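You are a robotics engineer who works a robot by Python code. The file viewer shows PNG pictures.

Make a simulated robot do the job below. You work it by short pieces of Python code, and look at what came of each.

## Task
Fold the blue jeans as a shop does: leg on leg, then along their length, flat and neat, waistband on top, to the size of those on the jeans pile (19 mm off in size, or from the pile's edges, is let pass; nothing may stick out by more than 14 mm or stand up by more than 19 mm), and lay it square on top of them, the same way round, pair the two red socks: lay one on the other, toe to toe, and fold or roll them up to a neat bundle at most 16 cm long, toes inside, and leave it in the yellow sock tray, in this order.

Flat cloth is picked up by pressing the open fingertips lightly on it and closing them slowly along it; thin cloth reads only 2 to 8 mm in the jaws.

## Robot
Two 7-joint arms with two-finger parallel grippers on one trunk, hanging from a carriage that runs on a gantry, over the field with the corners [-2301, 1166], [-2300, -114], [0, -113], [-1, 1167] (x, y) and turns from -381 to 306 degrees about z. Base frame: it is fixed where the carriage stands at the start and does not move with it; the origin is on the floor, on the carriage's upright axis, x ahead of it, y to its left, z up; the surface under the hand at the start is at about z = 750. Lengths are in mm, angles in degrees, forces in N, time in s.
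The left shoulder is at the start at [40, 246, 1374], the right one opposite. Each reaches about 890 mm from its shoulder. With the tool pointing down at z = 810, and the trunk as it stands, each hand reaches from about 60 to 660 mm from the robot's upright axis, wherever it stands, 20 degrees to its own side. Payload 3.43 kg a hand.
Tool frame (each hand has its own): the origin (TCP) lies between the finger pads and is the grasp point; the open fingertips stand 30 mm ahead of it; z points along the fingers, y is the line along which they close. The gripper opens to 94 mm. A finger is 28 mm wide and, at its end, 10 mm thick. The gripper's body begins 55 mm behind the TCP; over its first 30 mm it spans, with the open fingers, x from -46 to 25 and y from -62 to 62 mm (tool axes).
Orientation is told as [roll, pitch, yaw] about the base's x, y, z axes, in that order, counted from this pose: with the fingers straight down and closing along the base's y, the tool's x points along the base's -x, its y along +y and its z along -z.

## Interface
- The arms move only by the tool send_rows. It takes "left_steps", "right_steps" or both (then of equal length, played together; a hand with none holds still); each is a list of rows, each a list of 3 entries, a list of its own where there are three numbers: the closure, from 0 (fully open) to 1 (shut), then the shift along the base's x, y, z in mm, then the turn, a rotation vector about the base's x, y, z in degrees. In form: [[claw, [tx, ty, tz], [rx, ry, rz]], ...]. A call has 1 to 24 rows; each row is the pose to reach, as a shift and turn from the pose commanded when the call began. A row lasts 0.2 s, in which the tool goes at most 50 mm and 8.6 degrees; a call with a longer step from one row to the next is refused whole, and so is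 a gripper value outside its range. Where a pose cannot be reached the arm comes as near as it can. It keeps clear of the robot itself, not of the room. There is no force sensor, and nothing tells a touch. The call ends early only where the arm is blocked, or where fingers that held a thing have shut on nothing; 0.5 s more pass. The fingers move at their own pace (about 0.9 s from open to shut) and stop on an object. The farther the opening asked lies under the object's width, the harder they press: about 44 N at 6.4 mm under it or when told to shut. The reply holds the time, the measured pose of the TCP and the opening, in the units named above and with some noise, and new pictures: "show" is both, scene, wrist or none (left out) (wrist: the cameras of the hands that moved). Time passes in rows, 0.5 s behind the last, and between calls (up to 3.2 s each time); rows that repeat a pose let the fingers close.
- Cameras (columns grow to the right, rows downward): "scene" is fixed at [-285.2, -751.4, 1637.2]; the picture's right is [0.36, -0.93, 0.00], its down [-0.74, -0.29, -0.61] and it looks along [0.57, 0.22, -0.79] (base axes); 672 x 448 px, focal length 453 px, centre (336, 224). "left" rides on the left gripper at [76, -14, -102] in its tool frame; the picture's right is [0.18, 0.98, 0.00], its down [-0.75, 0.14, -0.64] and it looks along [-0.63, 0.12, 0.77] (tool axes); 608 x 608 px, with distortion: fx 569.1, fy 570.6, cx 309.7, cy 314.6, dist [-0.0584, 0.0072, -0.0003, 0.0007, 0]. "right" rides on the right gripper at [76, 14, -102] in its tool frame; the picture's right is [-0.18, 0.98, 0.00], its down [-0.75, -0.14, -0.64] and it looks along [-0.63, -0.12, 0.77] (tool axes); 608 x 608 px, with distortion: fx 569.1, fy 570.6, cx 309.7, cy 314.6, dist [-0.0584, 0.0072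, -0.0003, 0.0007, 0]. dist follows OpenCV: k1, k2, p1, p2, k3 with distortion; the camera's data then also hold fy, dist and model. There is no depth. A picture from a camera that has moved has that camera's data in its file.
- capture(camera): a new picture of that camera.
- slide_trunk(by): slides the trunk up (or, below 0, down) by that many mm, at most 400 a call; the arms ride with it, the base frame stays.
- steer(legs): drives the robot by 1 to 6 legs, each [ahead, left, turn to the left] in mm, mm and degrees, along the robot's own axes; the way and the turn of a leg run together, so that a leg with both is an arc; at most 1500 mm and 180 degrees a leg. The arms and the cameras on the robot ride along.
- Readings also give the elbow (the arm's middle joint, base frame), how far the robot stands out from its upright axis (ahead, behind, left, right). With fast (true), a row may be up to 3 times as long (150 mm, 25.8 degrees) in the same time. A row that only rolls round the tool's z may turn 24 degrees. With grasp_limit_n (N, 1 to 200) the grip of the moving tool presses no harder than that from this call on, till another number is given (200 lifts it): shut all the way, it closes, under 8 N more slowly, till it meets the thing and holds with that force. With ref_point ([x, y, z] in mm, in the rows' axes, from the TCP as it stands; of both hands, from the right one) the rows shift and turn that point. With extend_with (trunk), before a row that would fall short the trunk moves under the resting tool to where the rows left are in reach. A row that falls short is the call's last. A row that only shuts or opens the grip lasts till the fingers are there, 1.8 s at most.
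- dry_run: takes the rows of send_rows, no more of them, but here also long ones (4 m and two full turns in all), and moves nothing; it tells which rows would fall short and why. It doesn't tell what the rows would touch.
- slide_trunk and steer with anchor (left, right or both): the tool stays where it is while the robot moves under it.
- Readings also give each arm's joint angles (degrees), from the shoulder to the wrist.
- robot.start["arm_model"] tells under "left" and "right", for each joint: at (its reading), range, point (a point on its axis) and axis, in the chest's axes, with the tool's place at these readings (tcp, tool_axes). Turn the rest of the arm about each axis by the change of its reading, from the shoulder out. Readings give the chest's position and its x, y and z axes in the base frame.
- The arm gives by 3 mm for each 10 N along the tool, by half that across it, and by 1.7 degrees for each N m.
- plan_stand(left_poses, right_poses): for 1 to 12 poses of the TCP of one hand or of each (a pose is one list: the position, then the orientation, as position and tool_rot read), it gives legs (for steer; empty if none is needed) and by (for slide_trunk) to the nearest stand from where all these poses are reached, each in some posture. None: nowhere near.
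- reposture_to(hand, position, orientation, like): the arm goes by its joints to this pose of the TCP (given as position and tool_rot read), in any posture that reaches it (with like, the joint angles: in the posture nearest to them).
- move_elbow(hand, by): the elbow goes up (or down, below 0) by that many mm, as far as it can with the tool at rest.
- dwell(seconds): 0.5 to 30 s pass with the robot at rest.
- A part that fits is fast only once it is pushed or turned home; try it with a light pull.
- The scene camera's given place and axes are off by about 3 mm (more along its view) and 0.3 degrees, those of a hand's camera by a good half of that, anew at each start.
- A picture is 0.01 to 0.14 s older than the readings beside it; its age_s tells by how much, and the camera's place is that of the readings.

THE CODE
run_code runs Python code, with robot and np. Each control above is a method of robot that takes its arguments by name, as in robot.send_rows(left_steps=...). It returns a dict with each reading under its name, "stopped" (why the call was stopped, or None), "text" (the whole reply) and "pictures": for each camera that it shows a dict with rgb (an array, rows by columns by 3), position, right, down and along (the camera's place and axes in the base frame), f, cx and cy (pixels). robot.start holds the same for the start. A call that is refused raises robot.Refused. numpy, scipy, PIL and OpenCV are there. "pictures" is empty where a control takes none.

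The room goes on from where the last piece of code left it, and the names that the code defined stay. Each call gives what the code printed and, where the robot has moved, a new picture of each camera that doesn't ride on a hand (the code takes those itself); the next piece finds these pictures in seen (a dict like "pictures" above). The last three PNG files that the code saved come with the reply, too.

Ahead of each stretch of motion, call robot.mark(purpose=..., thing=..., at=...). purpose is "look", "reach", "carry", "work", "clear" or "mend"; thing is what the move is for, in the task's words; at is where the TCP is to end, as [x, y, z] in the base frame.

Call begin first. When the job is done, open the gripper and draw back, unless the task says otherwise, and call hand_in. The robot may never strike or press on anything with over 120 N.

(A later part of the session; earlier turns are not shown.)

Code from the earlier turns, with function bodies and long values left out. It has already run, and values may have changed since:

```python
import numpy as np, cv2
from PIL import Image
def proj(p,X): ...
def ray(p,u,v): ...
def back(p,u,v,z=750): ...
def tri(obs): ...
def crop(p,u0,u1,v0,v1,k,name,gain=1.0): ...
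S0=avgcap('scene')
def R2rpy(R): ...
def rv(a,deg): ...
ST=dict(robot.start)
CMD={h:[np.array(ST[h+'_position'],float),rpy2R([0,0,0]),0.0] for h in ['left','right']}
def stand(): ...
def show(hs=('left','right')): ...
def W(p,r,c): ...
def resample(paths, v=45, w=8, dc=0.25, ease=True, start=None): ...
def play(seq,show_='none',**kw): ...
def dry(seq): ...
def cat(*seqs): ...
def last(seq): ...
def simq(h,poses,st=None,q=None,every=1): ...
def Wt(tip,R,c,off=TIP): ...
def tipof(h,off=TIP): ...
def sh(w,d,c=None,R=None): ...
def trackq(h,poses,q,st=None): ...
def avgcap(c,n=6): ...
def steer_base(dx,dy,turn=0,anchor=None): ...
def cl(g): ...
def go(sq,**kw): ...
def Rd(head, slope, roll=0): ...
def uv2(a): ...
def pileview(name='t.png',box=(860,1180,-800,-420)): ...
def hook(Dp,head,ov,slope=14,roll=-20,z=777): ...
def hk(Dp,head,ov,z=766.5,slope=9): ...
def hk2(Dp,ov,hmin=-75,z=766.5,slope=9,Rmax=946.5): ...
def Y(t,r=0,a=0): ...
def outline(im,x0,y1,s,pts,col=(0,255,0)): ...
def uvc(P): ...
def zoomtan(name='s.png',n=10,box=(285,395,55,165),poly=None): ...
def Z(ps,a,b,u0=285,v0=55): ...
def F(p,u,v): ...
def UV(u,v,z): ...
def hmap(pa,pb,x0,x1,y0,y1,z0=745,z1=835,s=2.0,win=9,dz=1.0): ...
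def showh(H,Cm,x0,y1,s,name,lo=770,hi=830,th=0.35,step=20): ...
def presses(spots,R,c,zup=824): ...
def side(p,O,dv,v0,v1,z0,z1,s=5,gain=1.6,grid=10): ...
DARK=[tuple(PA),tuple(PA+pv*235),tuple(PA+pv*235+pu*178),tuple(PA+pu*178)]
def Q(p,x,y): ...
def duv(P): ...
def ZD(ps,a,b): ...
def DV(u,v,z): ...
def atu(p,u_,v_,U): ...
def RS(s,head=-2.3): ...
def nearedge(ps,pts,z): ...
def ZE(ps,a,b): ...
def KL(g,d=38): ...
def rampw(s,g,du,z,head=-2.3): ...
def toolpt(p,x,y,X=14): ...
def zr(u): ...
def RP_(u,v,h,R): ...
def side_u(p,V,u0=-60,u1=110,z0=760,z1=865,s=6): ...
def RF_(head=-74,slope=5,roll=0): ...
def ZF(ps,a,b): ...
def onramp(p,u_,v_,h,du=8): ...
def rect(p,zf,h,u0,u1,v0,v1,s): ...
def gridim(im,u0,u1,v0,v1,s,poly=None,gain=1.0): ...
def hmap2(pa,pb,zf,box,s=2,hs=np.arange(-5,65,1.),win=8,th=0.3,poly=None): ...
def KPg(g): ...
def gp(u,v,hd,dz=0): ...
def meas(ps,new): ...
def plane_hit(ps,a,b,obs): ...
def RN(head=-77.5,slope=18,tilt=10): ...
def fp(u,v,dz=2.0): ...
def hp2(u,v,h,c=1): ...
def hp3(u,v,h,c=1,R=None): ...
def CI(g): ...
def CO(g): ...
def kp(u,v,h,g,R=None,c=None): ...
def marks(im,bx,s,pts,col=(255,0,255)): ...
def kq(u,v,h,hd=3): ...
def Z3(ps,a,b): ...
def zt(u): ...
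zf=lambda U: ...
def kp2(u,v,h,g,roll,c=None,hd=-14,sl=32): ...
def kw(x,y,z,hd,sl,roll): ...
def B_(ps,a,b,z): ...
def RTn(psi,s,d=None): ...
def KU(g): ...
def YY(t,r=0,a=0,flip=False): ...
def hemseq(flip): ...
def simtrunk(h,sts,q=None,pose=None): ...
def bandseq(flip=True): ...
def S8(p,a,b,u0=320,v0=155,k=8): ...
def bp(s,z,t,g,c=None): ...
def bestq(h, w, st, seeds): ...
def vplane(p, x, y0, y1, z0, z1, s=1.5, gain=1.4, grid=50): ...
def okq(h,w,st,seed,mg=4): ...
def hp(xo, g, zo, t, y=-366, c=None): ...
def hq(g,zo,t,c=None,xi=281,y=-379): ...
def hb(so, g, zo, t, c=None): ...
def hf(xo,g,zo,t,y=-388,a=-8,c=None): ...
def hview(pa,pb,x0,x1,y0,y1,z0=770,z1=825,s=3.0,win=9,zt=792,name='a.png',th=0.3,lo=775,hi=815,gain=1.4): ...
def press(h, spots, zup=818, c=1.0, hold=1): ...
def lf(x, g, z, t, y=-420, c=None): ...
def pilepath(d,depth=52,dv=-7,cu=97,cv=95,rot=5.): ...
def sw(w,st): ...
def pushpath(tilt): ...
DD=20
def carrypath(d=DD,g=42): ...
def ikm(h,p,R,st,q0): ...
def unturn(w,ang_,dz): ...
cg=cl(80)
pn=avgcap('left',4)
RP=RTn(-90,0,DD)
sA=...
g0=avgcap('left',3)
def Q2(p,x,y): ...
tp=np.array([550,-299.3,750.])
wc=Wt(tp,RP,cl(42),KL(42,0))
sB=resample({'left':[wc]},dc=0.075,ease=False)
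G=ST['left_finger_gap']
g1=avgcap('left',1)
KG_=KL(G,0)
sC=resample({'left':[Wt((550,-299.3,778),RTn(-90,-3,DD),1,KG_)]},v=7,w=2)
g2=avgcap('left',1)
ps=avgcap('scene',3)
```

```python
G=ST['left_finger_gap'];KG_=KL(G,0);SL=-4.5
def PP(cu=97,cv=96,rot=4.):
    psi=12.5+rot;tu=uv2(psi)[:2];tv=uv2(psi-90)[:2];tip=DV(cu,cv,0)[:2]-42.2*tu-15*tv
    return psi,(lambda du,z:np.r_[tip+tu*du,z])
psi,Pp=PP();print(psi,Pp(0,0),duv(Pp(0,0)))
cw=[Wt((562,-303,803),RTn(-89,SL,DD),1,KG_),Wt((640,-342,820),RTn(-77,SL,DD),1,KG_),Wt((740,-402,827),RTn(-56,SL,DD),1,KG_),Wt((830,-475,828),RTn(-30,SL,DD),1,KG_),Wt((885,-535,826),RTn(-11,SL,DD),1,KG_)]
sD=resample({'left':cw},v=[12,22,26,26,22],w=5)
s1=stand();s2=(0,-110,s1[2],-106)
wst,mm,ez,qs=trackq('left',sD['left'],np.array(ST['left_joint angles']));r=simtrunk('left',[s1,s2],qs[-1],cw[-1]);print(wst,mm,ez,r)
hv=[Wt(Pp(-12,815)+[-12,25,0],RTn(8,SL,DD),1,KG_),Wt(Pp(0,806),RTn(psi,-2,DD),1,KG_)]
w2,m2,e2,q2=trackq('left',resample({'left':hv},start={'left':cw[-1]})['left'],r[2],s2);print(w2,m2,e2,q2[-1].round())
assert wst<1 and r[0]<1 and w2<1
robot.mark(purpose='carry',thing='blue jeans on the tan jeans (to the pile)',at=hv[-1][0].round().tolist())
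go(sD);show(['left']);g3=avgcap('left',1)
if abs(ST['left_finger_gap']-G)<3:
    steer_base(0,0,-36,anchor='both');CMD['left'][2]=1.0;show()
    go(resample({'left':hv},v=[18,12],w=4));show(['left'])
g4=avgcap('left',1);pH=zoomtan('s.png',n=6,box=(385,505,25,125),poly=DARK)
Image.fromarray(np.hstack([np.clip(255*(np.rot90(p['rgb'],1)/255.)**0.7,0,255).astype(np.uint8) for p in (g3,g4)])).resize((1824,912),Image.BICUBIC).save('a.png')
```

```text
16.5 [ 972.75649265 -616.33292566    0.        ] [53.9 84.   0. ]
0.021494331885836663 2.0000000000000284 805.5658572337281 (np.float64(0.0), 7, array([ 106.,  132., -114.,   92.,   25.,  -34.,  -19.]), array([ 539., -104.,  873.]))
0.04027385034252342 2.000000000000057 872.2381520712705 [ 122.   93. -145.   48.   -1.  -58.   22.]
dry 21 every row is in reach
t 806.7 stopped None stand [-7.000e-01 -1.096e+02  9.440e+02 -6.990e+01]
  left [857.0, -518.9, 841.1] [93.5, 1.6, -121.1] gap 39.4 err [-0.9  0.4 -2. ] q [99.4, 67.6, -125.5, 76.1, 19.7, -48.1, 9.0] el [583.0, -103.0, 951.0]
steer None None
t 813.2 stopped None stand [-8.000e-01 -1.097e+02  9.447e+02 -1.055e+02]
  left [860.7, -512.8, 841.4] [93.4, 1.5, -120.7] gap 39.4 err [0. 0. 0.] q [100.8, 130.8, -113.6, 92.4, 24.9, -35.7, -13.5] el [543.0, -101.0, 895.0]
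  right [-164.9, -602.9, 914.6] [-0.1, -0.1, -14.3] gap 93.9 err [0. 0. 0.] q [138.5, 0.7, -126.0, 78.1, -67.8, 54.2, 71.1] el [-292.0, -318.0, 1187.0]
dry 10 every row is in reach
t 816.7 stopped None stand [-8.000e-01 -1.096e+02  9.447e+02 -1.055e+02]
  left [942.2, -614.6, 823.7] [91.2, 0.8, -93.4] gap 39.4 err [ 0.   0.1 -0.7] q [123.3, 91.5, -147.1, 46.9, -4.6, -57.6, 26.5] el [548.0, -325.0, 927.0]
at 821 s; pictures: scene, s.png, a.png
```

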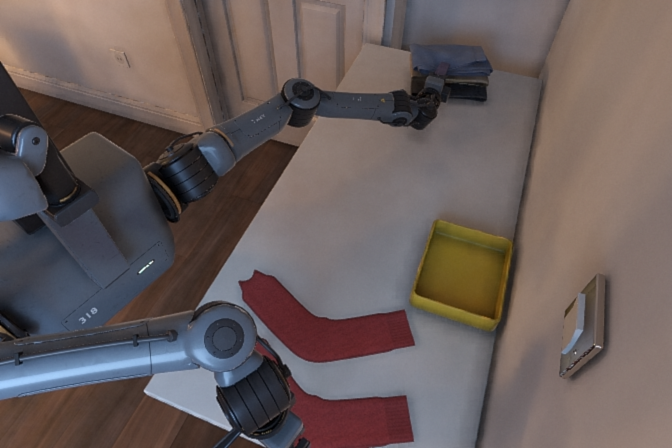

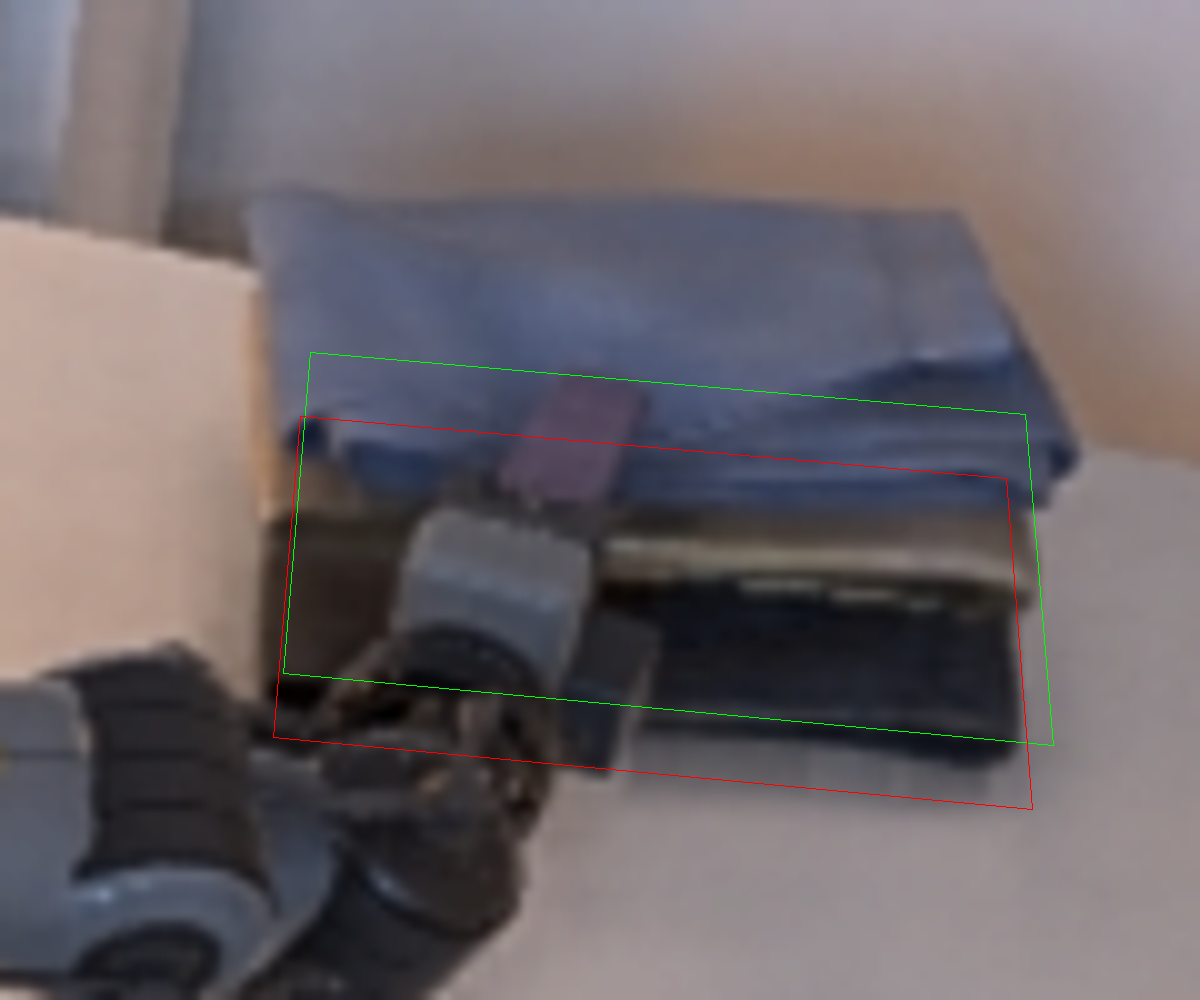

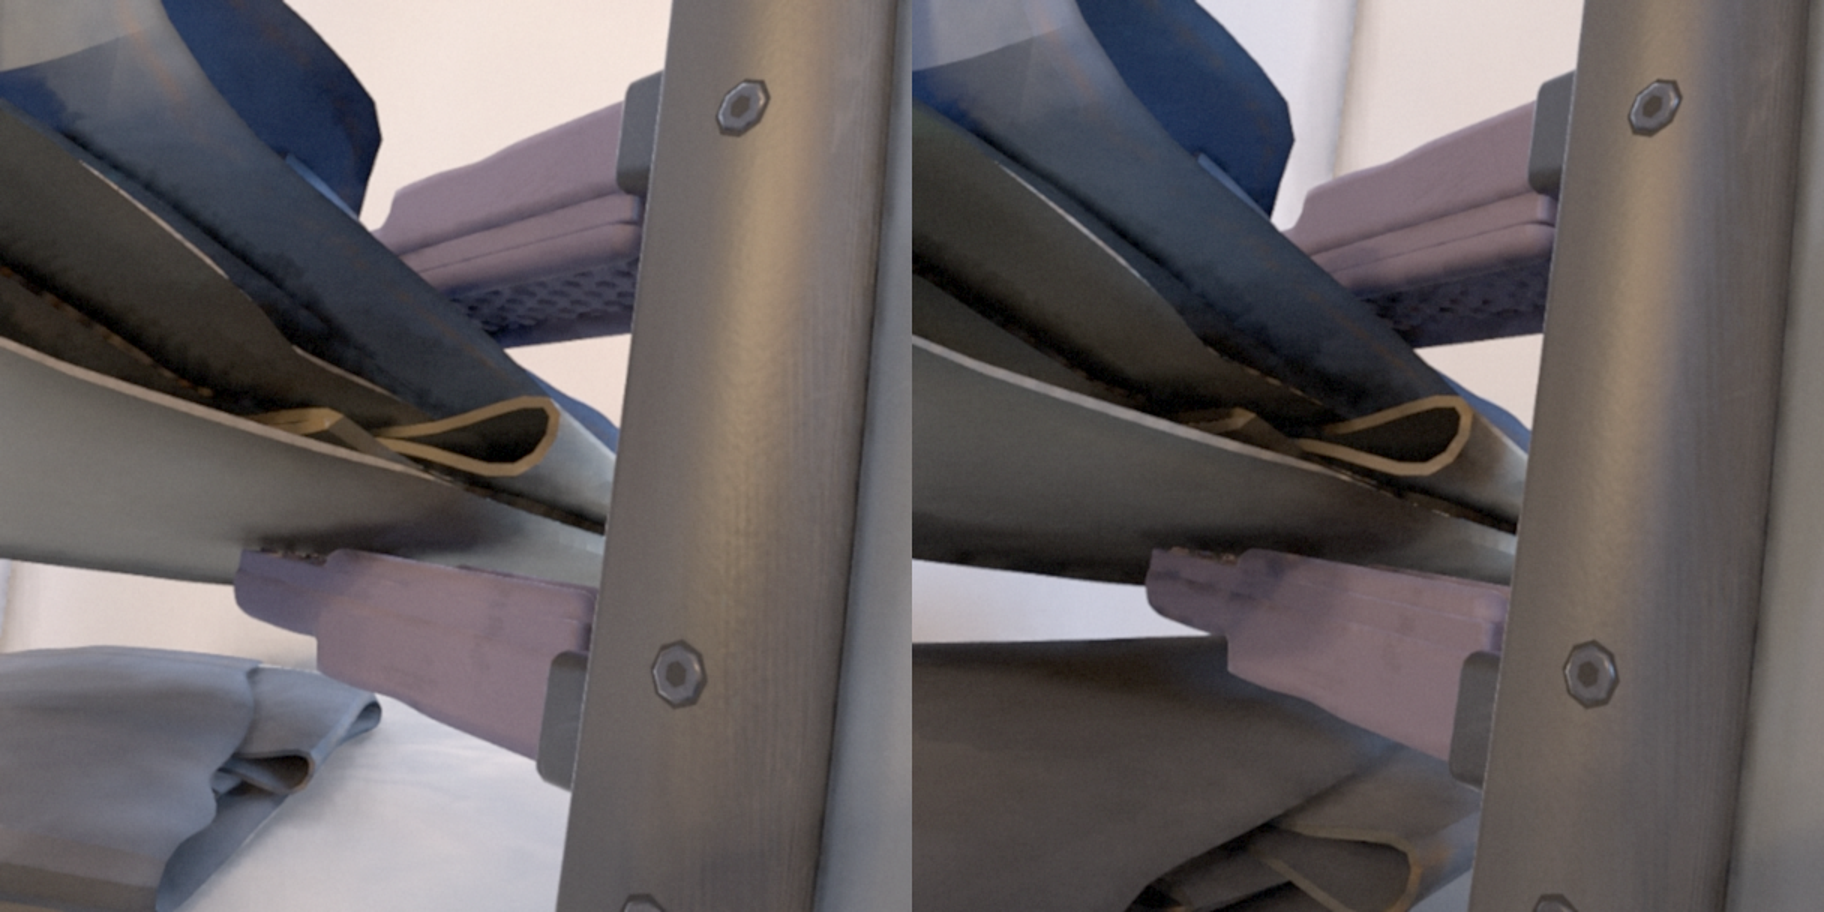

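```python
def ZB(p,a,b,z): return duv(back(p,385+a/10-.5,25+b/10-.5,z))
print('B',ZB(pH,1032,590,816),'A',ZB(pH,268,512,820),'far -v',ZB(pH,250,285,812))
print('dark B',ZB(pH,1015,748,762),'dark A',ZB(pH,265,690,762))
def release(Pp,psi):
    K=KL(39,0)
    a=resample({'left':[Wt(Pp(0,796.5),RTn(psi,1,DD),1,K)]},v=4,w=1.5)
    b=resample({'left':[Wt(Pp(0,796.5),RTn(psi,1,DD),cl(42),KL(42,0))]},ease=False,dc=1,start=last(a))
    c=resample({'left':[Wt(Pp(0,795),RTn(psi,2,DD),cl(50),KL(50,0)),Wt(Pp(0,790),RTn(psi,5,DD),cl(62),KL(62,0)),Wt(Pp(0,786.5),RTn(psi,8,DD),cl(74),KL(74,0))]},dc=0.065,ease=False,start=last(b))
    d=resample({'left':[Wt(Pp(-2.5,777.3),RTn(psi,16,DD),cl(74),KU(74)),Wt(Pp(-9,777.5),RTn(psi,27,DD),cl(74),KU(74))]},w=4,start=last(c))
    e=resample({'left':[Wt(Pp(-62,777.5),RTn(psi,27,DD),cl(74),KU(74))]},v=8,start=last(d))
    return a,b,c,d,e
rel=release(Pp,psi);allr=cat(*rel)
simq('left',allr['left'],every=3);dry(allr)
for w in allr['left'][::3]:
    print([round(min((w[0]+w[1]@np.array([x,-62,z]))[2] for x in (-46,25) for z in (-55,-85)),1)],end='')
```

```text
B [ 18.1 219.  816. ] A [ 16.7 -11.4 820. ] far -v [153.9 -23.4 812. ]
dark B [ 14.7 227.6 762. ] dark A [  8.4  -4.3 762. ]
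left 0 [ 942. -615.  822.] 0.0 0.0 [ 121.   91. -145.   47.   -5.  -57.   28.] [ 546. -326.  928.]
left 3 [ 943. -614.  818.] 0.0 0.0 [ 121.   91. -144.   47.   -8.  -56.   30.] [ 547. -326.  928.]
left 6 [ 945. -614.  823.] 0.0 0.0 [ 124.   93. -141.   47.   -9.  -55.   26.] [ 549. -320.  926.]
left 9 [ 948. -613.  827.] 0.0 0.0 [ 126.   94. -137.   47.  -12.  -54.   24.] [ 550. -316.  925.]
left 12 [ 954. -611.  830.] 0.0 0.0 [ 132.   93. -135.   42.  -23.  -48.   26.] [ 548. -323.  932.]
left 15 [ 957. -610.  831.] 0.0 0.0 [ 129.   86. -133.   32.  -36.  -37.   37.] [ 537. -350.  956.]
left 18 [ 939. -616.  831.] 0.0 0.0 [ 134.   92. -128.   41.  -35.  -47.   30.] [ 547. -327.  940.]
left 21 [ 917. -622.  831.] 0.0 0.0 [ 135.   95. -124.   49.  -35.  -53.   29.] [ 551. -314.  929.]
left 23 [ 906. -625.  831.] 0.0 0.0 [ 135.   96. -124.   52.  -36.  -56.   30.] [ 551. -310.  926.]
dry 24 every row is in reach
[np.float64(758.4)][np.float64(756.8)][np.float64(763.7)][np.float64(771.7)][np.float64(783.6)][np.float64(795.8)][np.float64(795.8)][np.float64(795.8)]
at 824 s; pictures: scene
```

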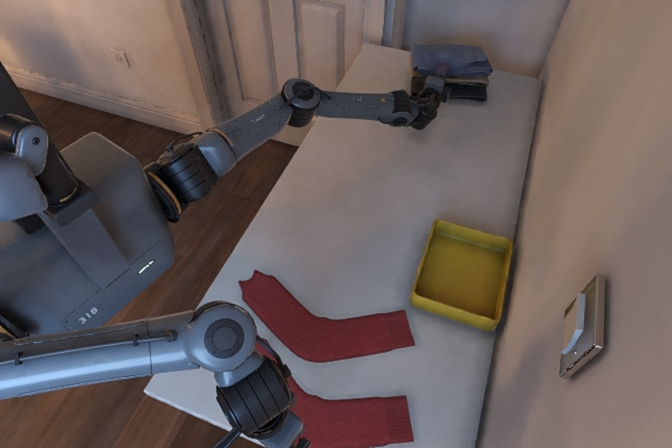

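```python
def rview(p,zs,box=(385,505,25,125),z0=787,k=8,gain=1.6,ref=None):
    # picture p as if the plane zs lay at z0
    u0,u1,v0,v1=box;U,V=np.meshgrid(u0+(np.arange((u1-u0)*k)+.5)/k-.5,v0+(np.arange((v1-v0)*k)+.5)/k-.5)
    d=p['along']+((U-p['cx'])/p['f'])[...,None]*p['right']+((V-p['cy'])/p['f'])[...,None]*p['down']
    X=p['position']+d*((z0-p['position'][2])/d[...,2])[...,None];X[...,2]=zs
    uv=proj(p,X).astype(np.float32);return np.clip(cv2.remap(p['rgb'],uv[...,0],uv[...,1],cv2.INTER_CUBIC)*float(gain),0,255).astype(np.uint8)
S0c=dict(pH);S0c['rgb']=S0['rgb']
a=rview(S0c,787,box=(395,505,45,115),k=11);b=rview(pH,820,box=(395,505,45,115),k=11)
for im in (a,b):
    for x in range(0,im.shape[1],110): cv2.line(im,(x,0),(x,im.shape[0]),(255,255,0),1)
    for y in range(0,im.shape[0],110): cv2.line(im,(0,y),(im.shape[1],y),(255,255,0),1)
Image.fromarray(np.vstack([a,b])).save('s.png');print(ST['left_finger_gap'])
```

```text
39.4
at 824 s; pictures: s.png
```

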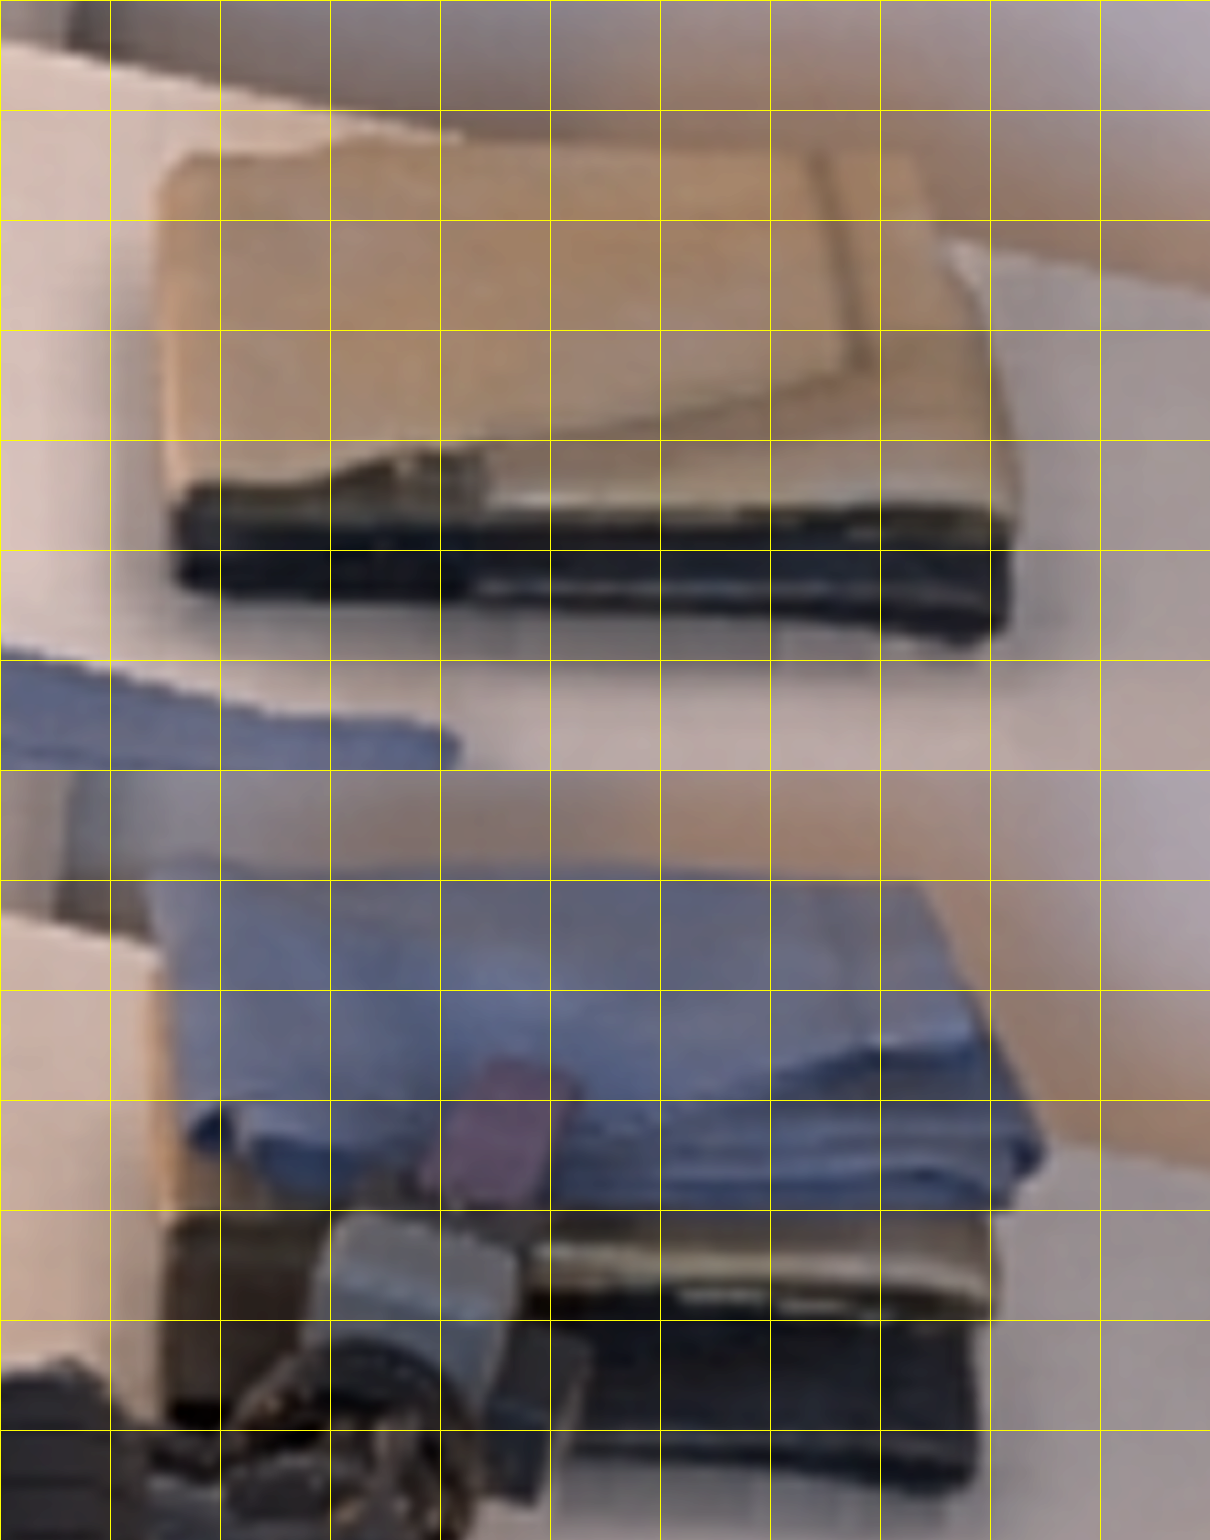

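```python
tu=uv2(psi);tv=uv2(psi-90);tu=np.r_[tu[:2],0];tv=np.r_[tv[:2],0];tip=tipof('left',KL(39.4,0));print(tip,duv(tip))
def hit(p,x,y,n,d0):
    _,u,v=Q(p,x,y);d=ray(p,u,v);t=(d0-(p['position']-tip)@n)/(d@n);X=p['position']+d*t-tip;return np.round([X@tu,X@tv,X[2]],1)
im=np.rot90(g4['rgb'],1);Image.fromarray(np.clip(255*(im[200:460,0:420]/255.)**0.6,0,255).astype(np.uint8)).resize((1680,1040),Image.BICUBIC).save('a.png')
gr=im.astype(float).mean(2)
for x in (5,40,80,120,150):
    y=365+np.argmax(np.diff(gr[365:400,x]))+.5;print('far',x,y,hit(g4,x,y,tu,131),hit(g4,x,y,tv,132))
# near bottom edge: known u from the picture before the lift
tip0=np.array([550,-299.3,750.5])
for x,y in ((0,228),(100,262),(200,292),(300,322)): print('near',hit(g4,x,y,tu,-43))
print('loop',hit(g4,(1420-912)/1.5,477/1.5,tu,-49.2))
```

```text
[ 972.5682551  -616.1375148   804.63445175] [ 53.7  83.7 804.6]
far 5 372.5 [131.   26.1 -13.9] [301.4 132.  -26.5]
far 40 377.5 [131.   42.9 -15.1] [259.1 132.  -25.2]
far 80 381.5 [131.   64.5 -15.9] [216.5 132.  -22.9]
far 120 387.5 [131.   89.4 -17.8] [178.4 132.  -22.1]
far 150 390.5 [131.  110.5 -18.7] [152.7 132.  -20.7]
near [-43.  -85.4  13.1]
near [-43.  -72.8  12.5]
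near [-43.  -54.9  12.1]
near [-43.  -26.7  11.5]
loop [-49.2 -23.4  13. ]
at 824 s; pictures: a.png
```

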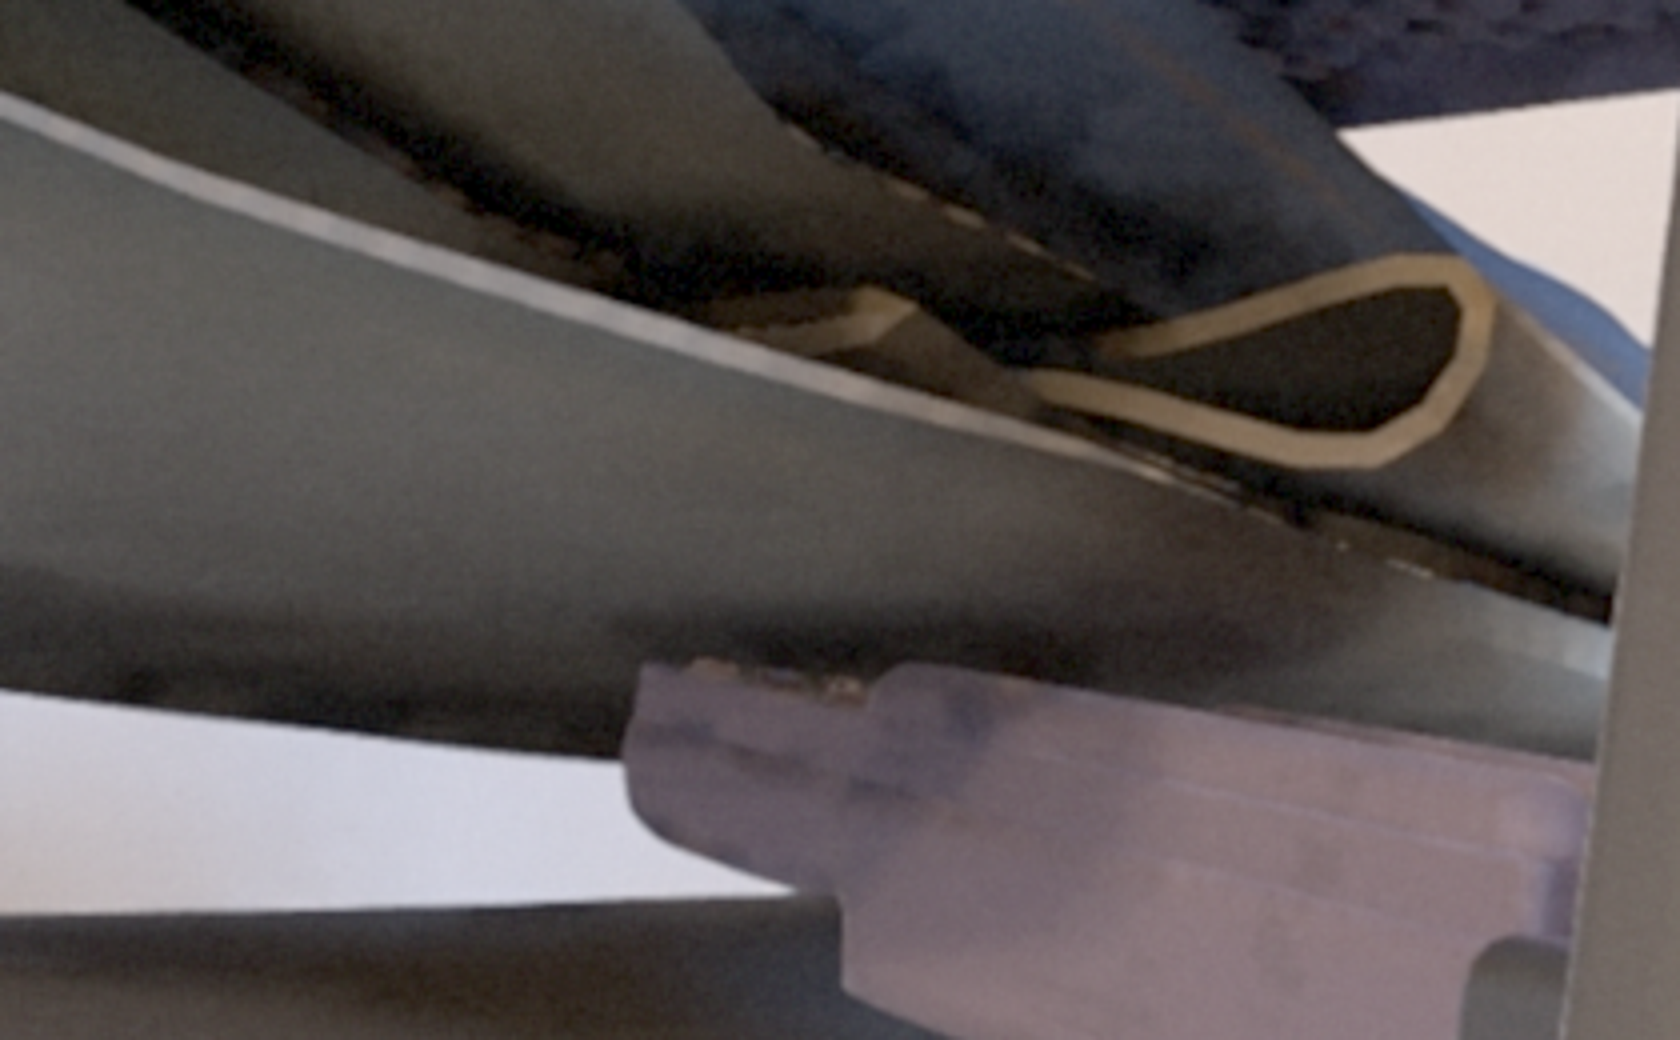

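```python
camp=np.array([76,-14,-102.]);cr=np.array([0.18,0.98,0]);cd=np.array([-0.75,0.14,-0.64]);ca=np.array([-0.63,0.12,0.77])
pt=dict(pn);pt.update(position=camp,right=cr/np.linalg.norm(cr),down=cd/np.linalg.norm(cd),along=ca/np.linalg.norm(ca))
for nm,x,y in (('tip top',297,905),('tip bot',285,965),('mid',330,1010),('step top',388,1045),('step bot',390,1100),('back',470,1160),('back2',555,1212)):
    _,u,v=Q2(pt,x,y);d=ray(pt,u,v);X=camp+d*(14-camp[0])/d[0];print(nm,(X-[0,-40.5,30]).round(1))
```

```text
tip top [14.   0.4 -2. ]
tip bot [14.  -6.9 -1.4]
mid [ 14.   -8.6 -14.4]
step top [ 14.   -8.4 -27.9]
step bot [ 14.  -13.3 -29.9]
back [ 14.  -13.6 -45. ]
back2 [ 14.  -13.1 -57.9]
at 824 s; pictures: none, as the robot has not moved
```

```python
psi,Pp=PP(cu=94,cv=96.5,rot=4.)
def RRo(s,r): return rv(tu,-r)@RTn(psi,s,DD)
robot.mark(purpose='carry',thing='blue jeans on the tan jeans (set down on the pile)',at=Wt(Pp(0,786.5),RRo(8,0),0,KL(74,0))[0].round().tolist())
K=KL(39.4,0)
a=resample({'left':[Wt(Pp(0,797),RRo(-.5,3),1,K)]},v=4,w=1.5)
b=resample({'left':[Wt(Pp(0,797),RRo(-.5,3),cl(42.5),KL(42.5,0))]},ease=False,dc=1,start=last(a))
c=resample({'left':[Wt(Pp(0,795),RRo(1,2),cl(51),KL(51,0)),Wt(Pp(0,790),RRo(4.5,0.5),cl(63),KL(63,0)),Wt(Pp(0,786.7),RRo(8,0),cl(75),KL(75,0))]},dc=0.05,ease=False,start=last(b))
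dry(cat(a,b,c))
go(a);g5=avgcap('left',1);show(['left'])
go(cat(b,c));show(['left']);print(duv(tipof('left',KL(ST['left_finger_gap'],0))))
g6=avgcap('left',2);pR=zoomtan('s.png',n=8,box=(385,505,25,125),poly=DARK)
Image.fromarray(np.hstack([np.clip(255*(np.rot90(p['rgb'],1)/255.)**0.7,0,255).astype(np.uint8) for p in (g5,g6)])).resize((1824,912),Image.BICUBIC).save('a.png')
```

```text
dry 12 every row is in reach
dry 4 every row is in reach
t 826.3 stopped None stand [-8.000e-01 -1.096e+02  9.447e+02 -1.055e+02]
  left [939.8, -614.4, 815.1] [90.7, -2.6, -93.4] gap 39.4 err [ 0.3  0.3 -0.8] q [122.1, 91.1, -147.3, 47.2, -6.7, -57.7, 33.1] el [547.0, -327.0, 928.0]
dry 8 every row is in reach
t 829.6 stopped None stand [-6.000e-01 -1.100e+02  9.447e+02 -1.055e+02]
  left [945.4, -614.0, 827.7] [82.6, -2.5, -93.2] gap 75.6 err [ 0.1  0.1 -0.1] q [114.4, 93.3, -127.0, 47.3, -13.5, -54.0, 26.3] el [550.0, -318.0, 930.0]
[ 51.1  84.3 786.4]
at 830 s; pictures: scene, s.png, a.png
```

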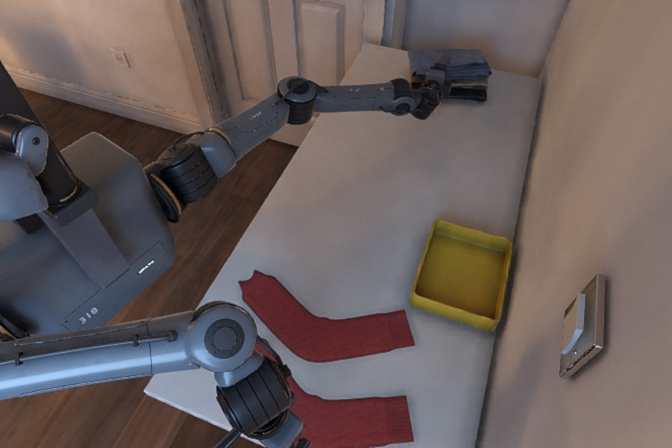

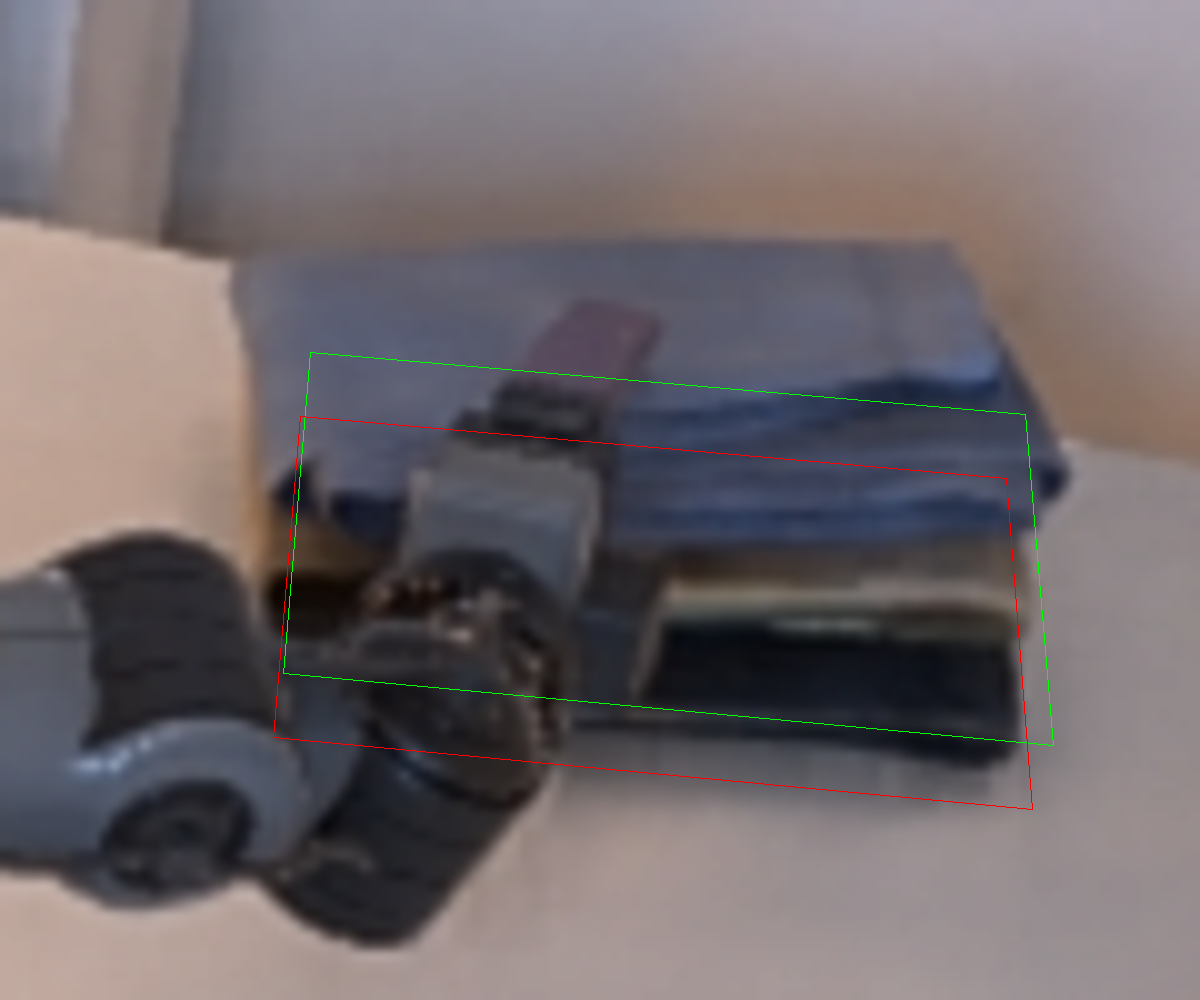

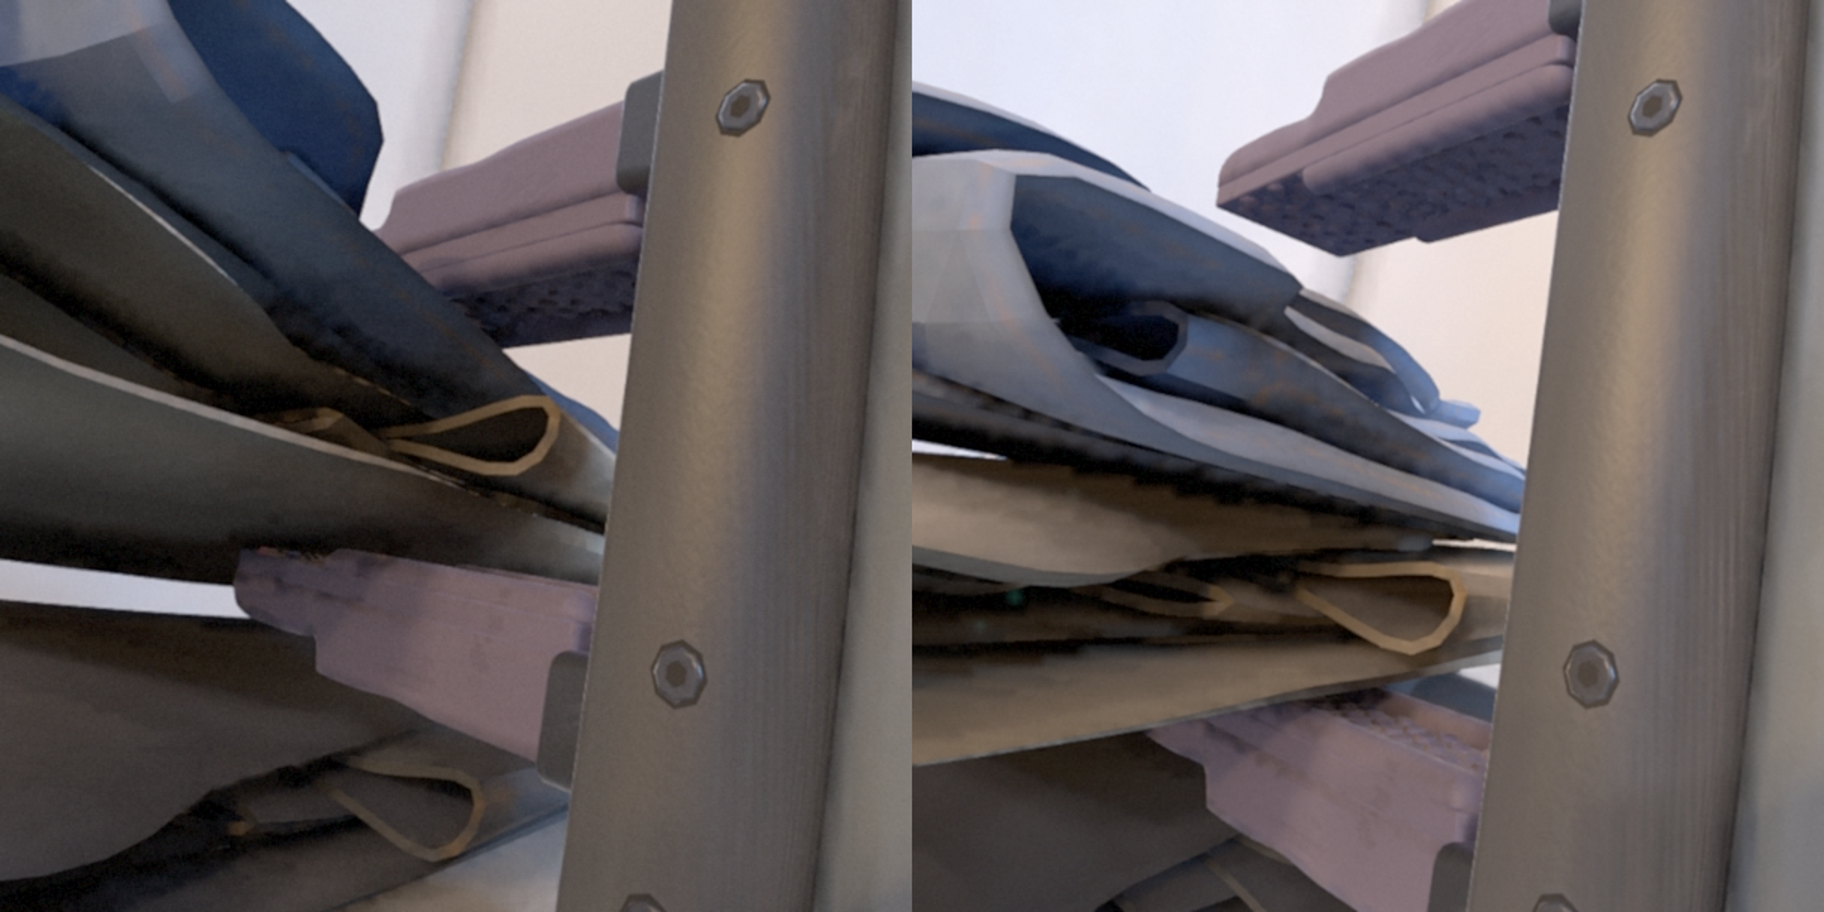

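```python
robot.mark(purpose='clear',thing='jeans pile',at=[900,-625,832])
d=resample({'left':[Wt(Pp(-2.5,777.4),RRo(16,0),cl(75),KU(75)),Wt(Pp(-10,777.5),RRo(27,0),cl(75),KU(75))]},w=4)
e=resample({'left':[Wt(Pp(-40,777.5),RRo(27,0),cl(75),KU(75)),Wt(Pp(-64,777.0),RRo(27,0),cl(75),KU(75))]},v=[8,6],start=last(d))
go(cat(d,e));show(['left']);print(duv(tipof('left',KU(ST['left_finger_gap']))))
g7=avgcap('left',3);pS=zoomtan('s.png',n=10,box=(385,505,25,125),poly=DARK)
Image.fromarray(np.clip(255*(np.rot90(g7['rgb'],1)/255.)**0.7,0,255).astype(np.uint8)).resize((1216,1216),Image.BICUBIC).save('a.png')
```

```text
dry 15 every row is in reach
t 833.2 stopped None stand [   0.  -110.   944.7 -105.5]
  left [903.1, -627.4, 832.5] [64.4, -9.0, -91.5] gap 75.6 err [ 1.2 -0.5  1.1] q [124.1, 94.8, -114.9, 52.0, -39.1, -54.7, 34.1] el [552.0, -312.0, 934.0]
[-12.1  89.7 777.8]
at 833 s; pictures: scene, s.png, a.png
```

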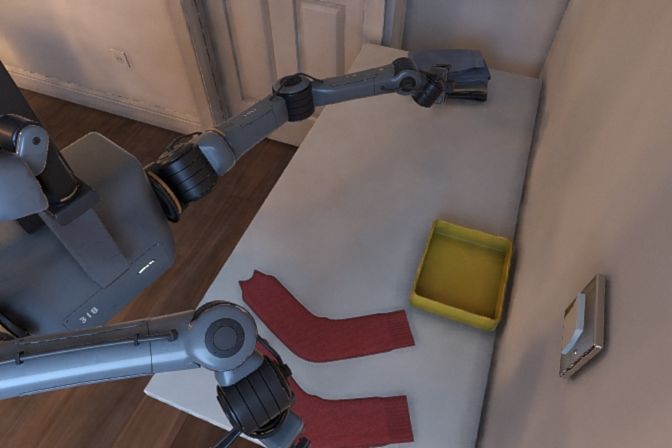

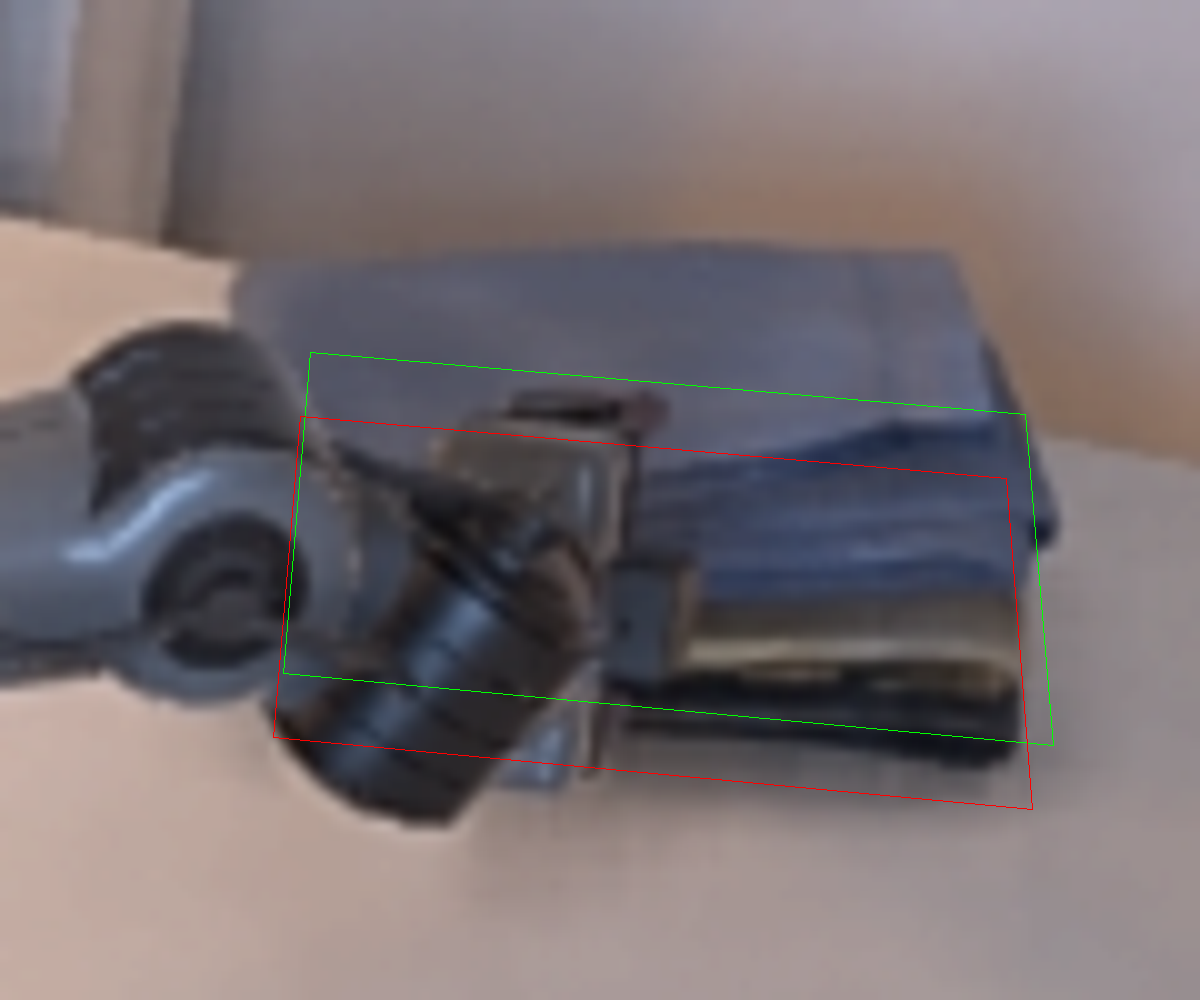

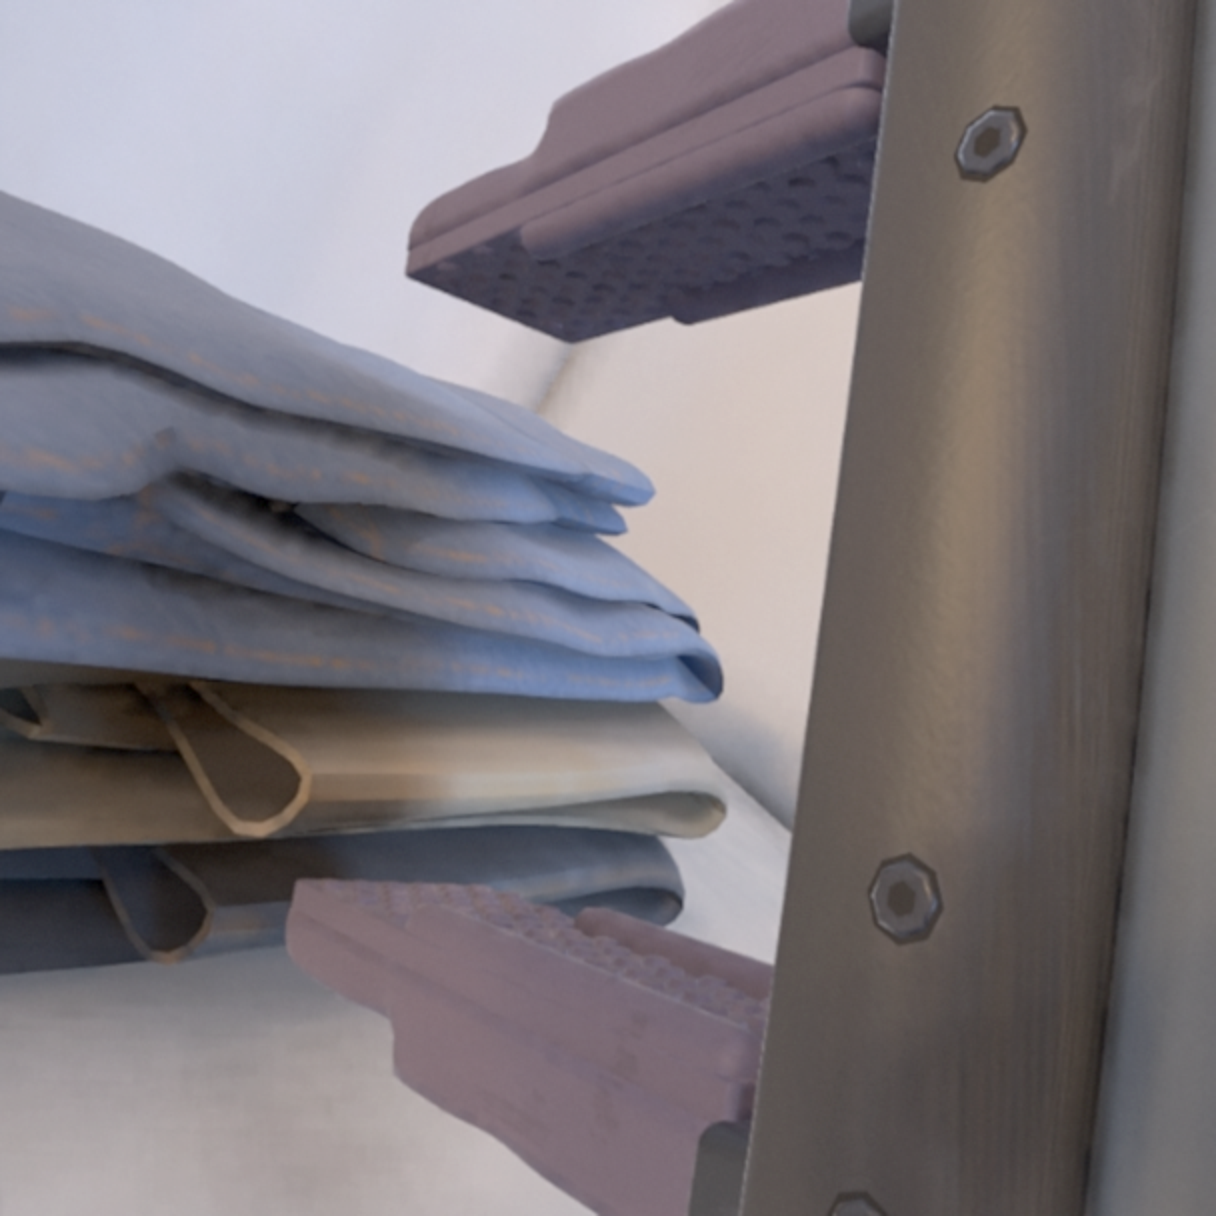

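```python
wps=[Wt(Pp(-100,800),RRo(27,0),cl(85),KU(85)),W((830,-610,930),Rd(-5,24,-50),0),W((860,-610,1010),Rd(-3,22,0),0)]
sq=resample({'left':wps},v=[20,35,35],w=8)
simq('left',sq['left'],every=3)
robot.mark(purpose='clear',thing='jeans pile',at=[860,-610,1010])
o=dry(sq)
if 'every row' in o['text']:
    play(sq,grasp_limit_n=200);show(['left'])
    h1=avgcap('left',4);pF=zoomtan('s.png',n=12,box=(385,505,25,125),poly=DARK)
    Image.fromarray(np.clip(255*(h1['rgb']/255.)**0.8,0,255).astype(np.uint8)).resize((1216,1216),Image.BICUBIC).save('a.png');print(h1['position'])
```

```text
left 0 [ 895. -629.  838.] 0.0 0.0 [ 125.   95. -114.   54.  -40.  -57.   34.] [ 553. -309.  932.]
left 3 [ 862. -631.  873.] 0.0 0.0 [ 127.   97. -107.   62.  -49.  -65.   26.] [ 555. -303.  931.]
left 6 [ 843. -619.  906.] 0.0 0.0 [125.  98. -99.  67. -57. -71.   6.] [ 557. -295.  931.]
left 9 [ 834. -610.  941.] 0.0 0.0 [125.  97. -92.  68. -64. -74. -16.] [ 556. -297.  938.]
left 12 [ 848. -610.  979.] 0.0 0.0 [121.  95. -85.  64. -58. -76. -50.] [ 554. -307.  949.]
left 15 [ 860. -610. 1010.] 0.0 0.0 [119.  93. -80.  61. -49. -77. -81.] [ 552. -313.  956.]
dry 16 every row is in reach
t 836.9 stopped None stand [   0.  -110.   944.7 -105.5]
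  left [860.8, -610.4, 1011.1] [0.2, 67.9, 176.9] gap 93.6 err [ 0.8 -0.4  1.1] q [112.9, 92.9, -73.4, 60.5, -49.8, -76.4, -80.3] el [552.0, -313.0, 958.0]
[ 795.7 -592.5 1119.7]
at 837 s; pictures: scene, s.png, a.png
```

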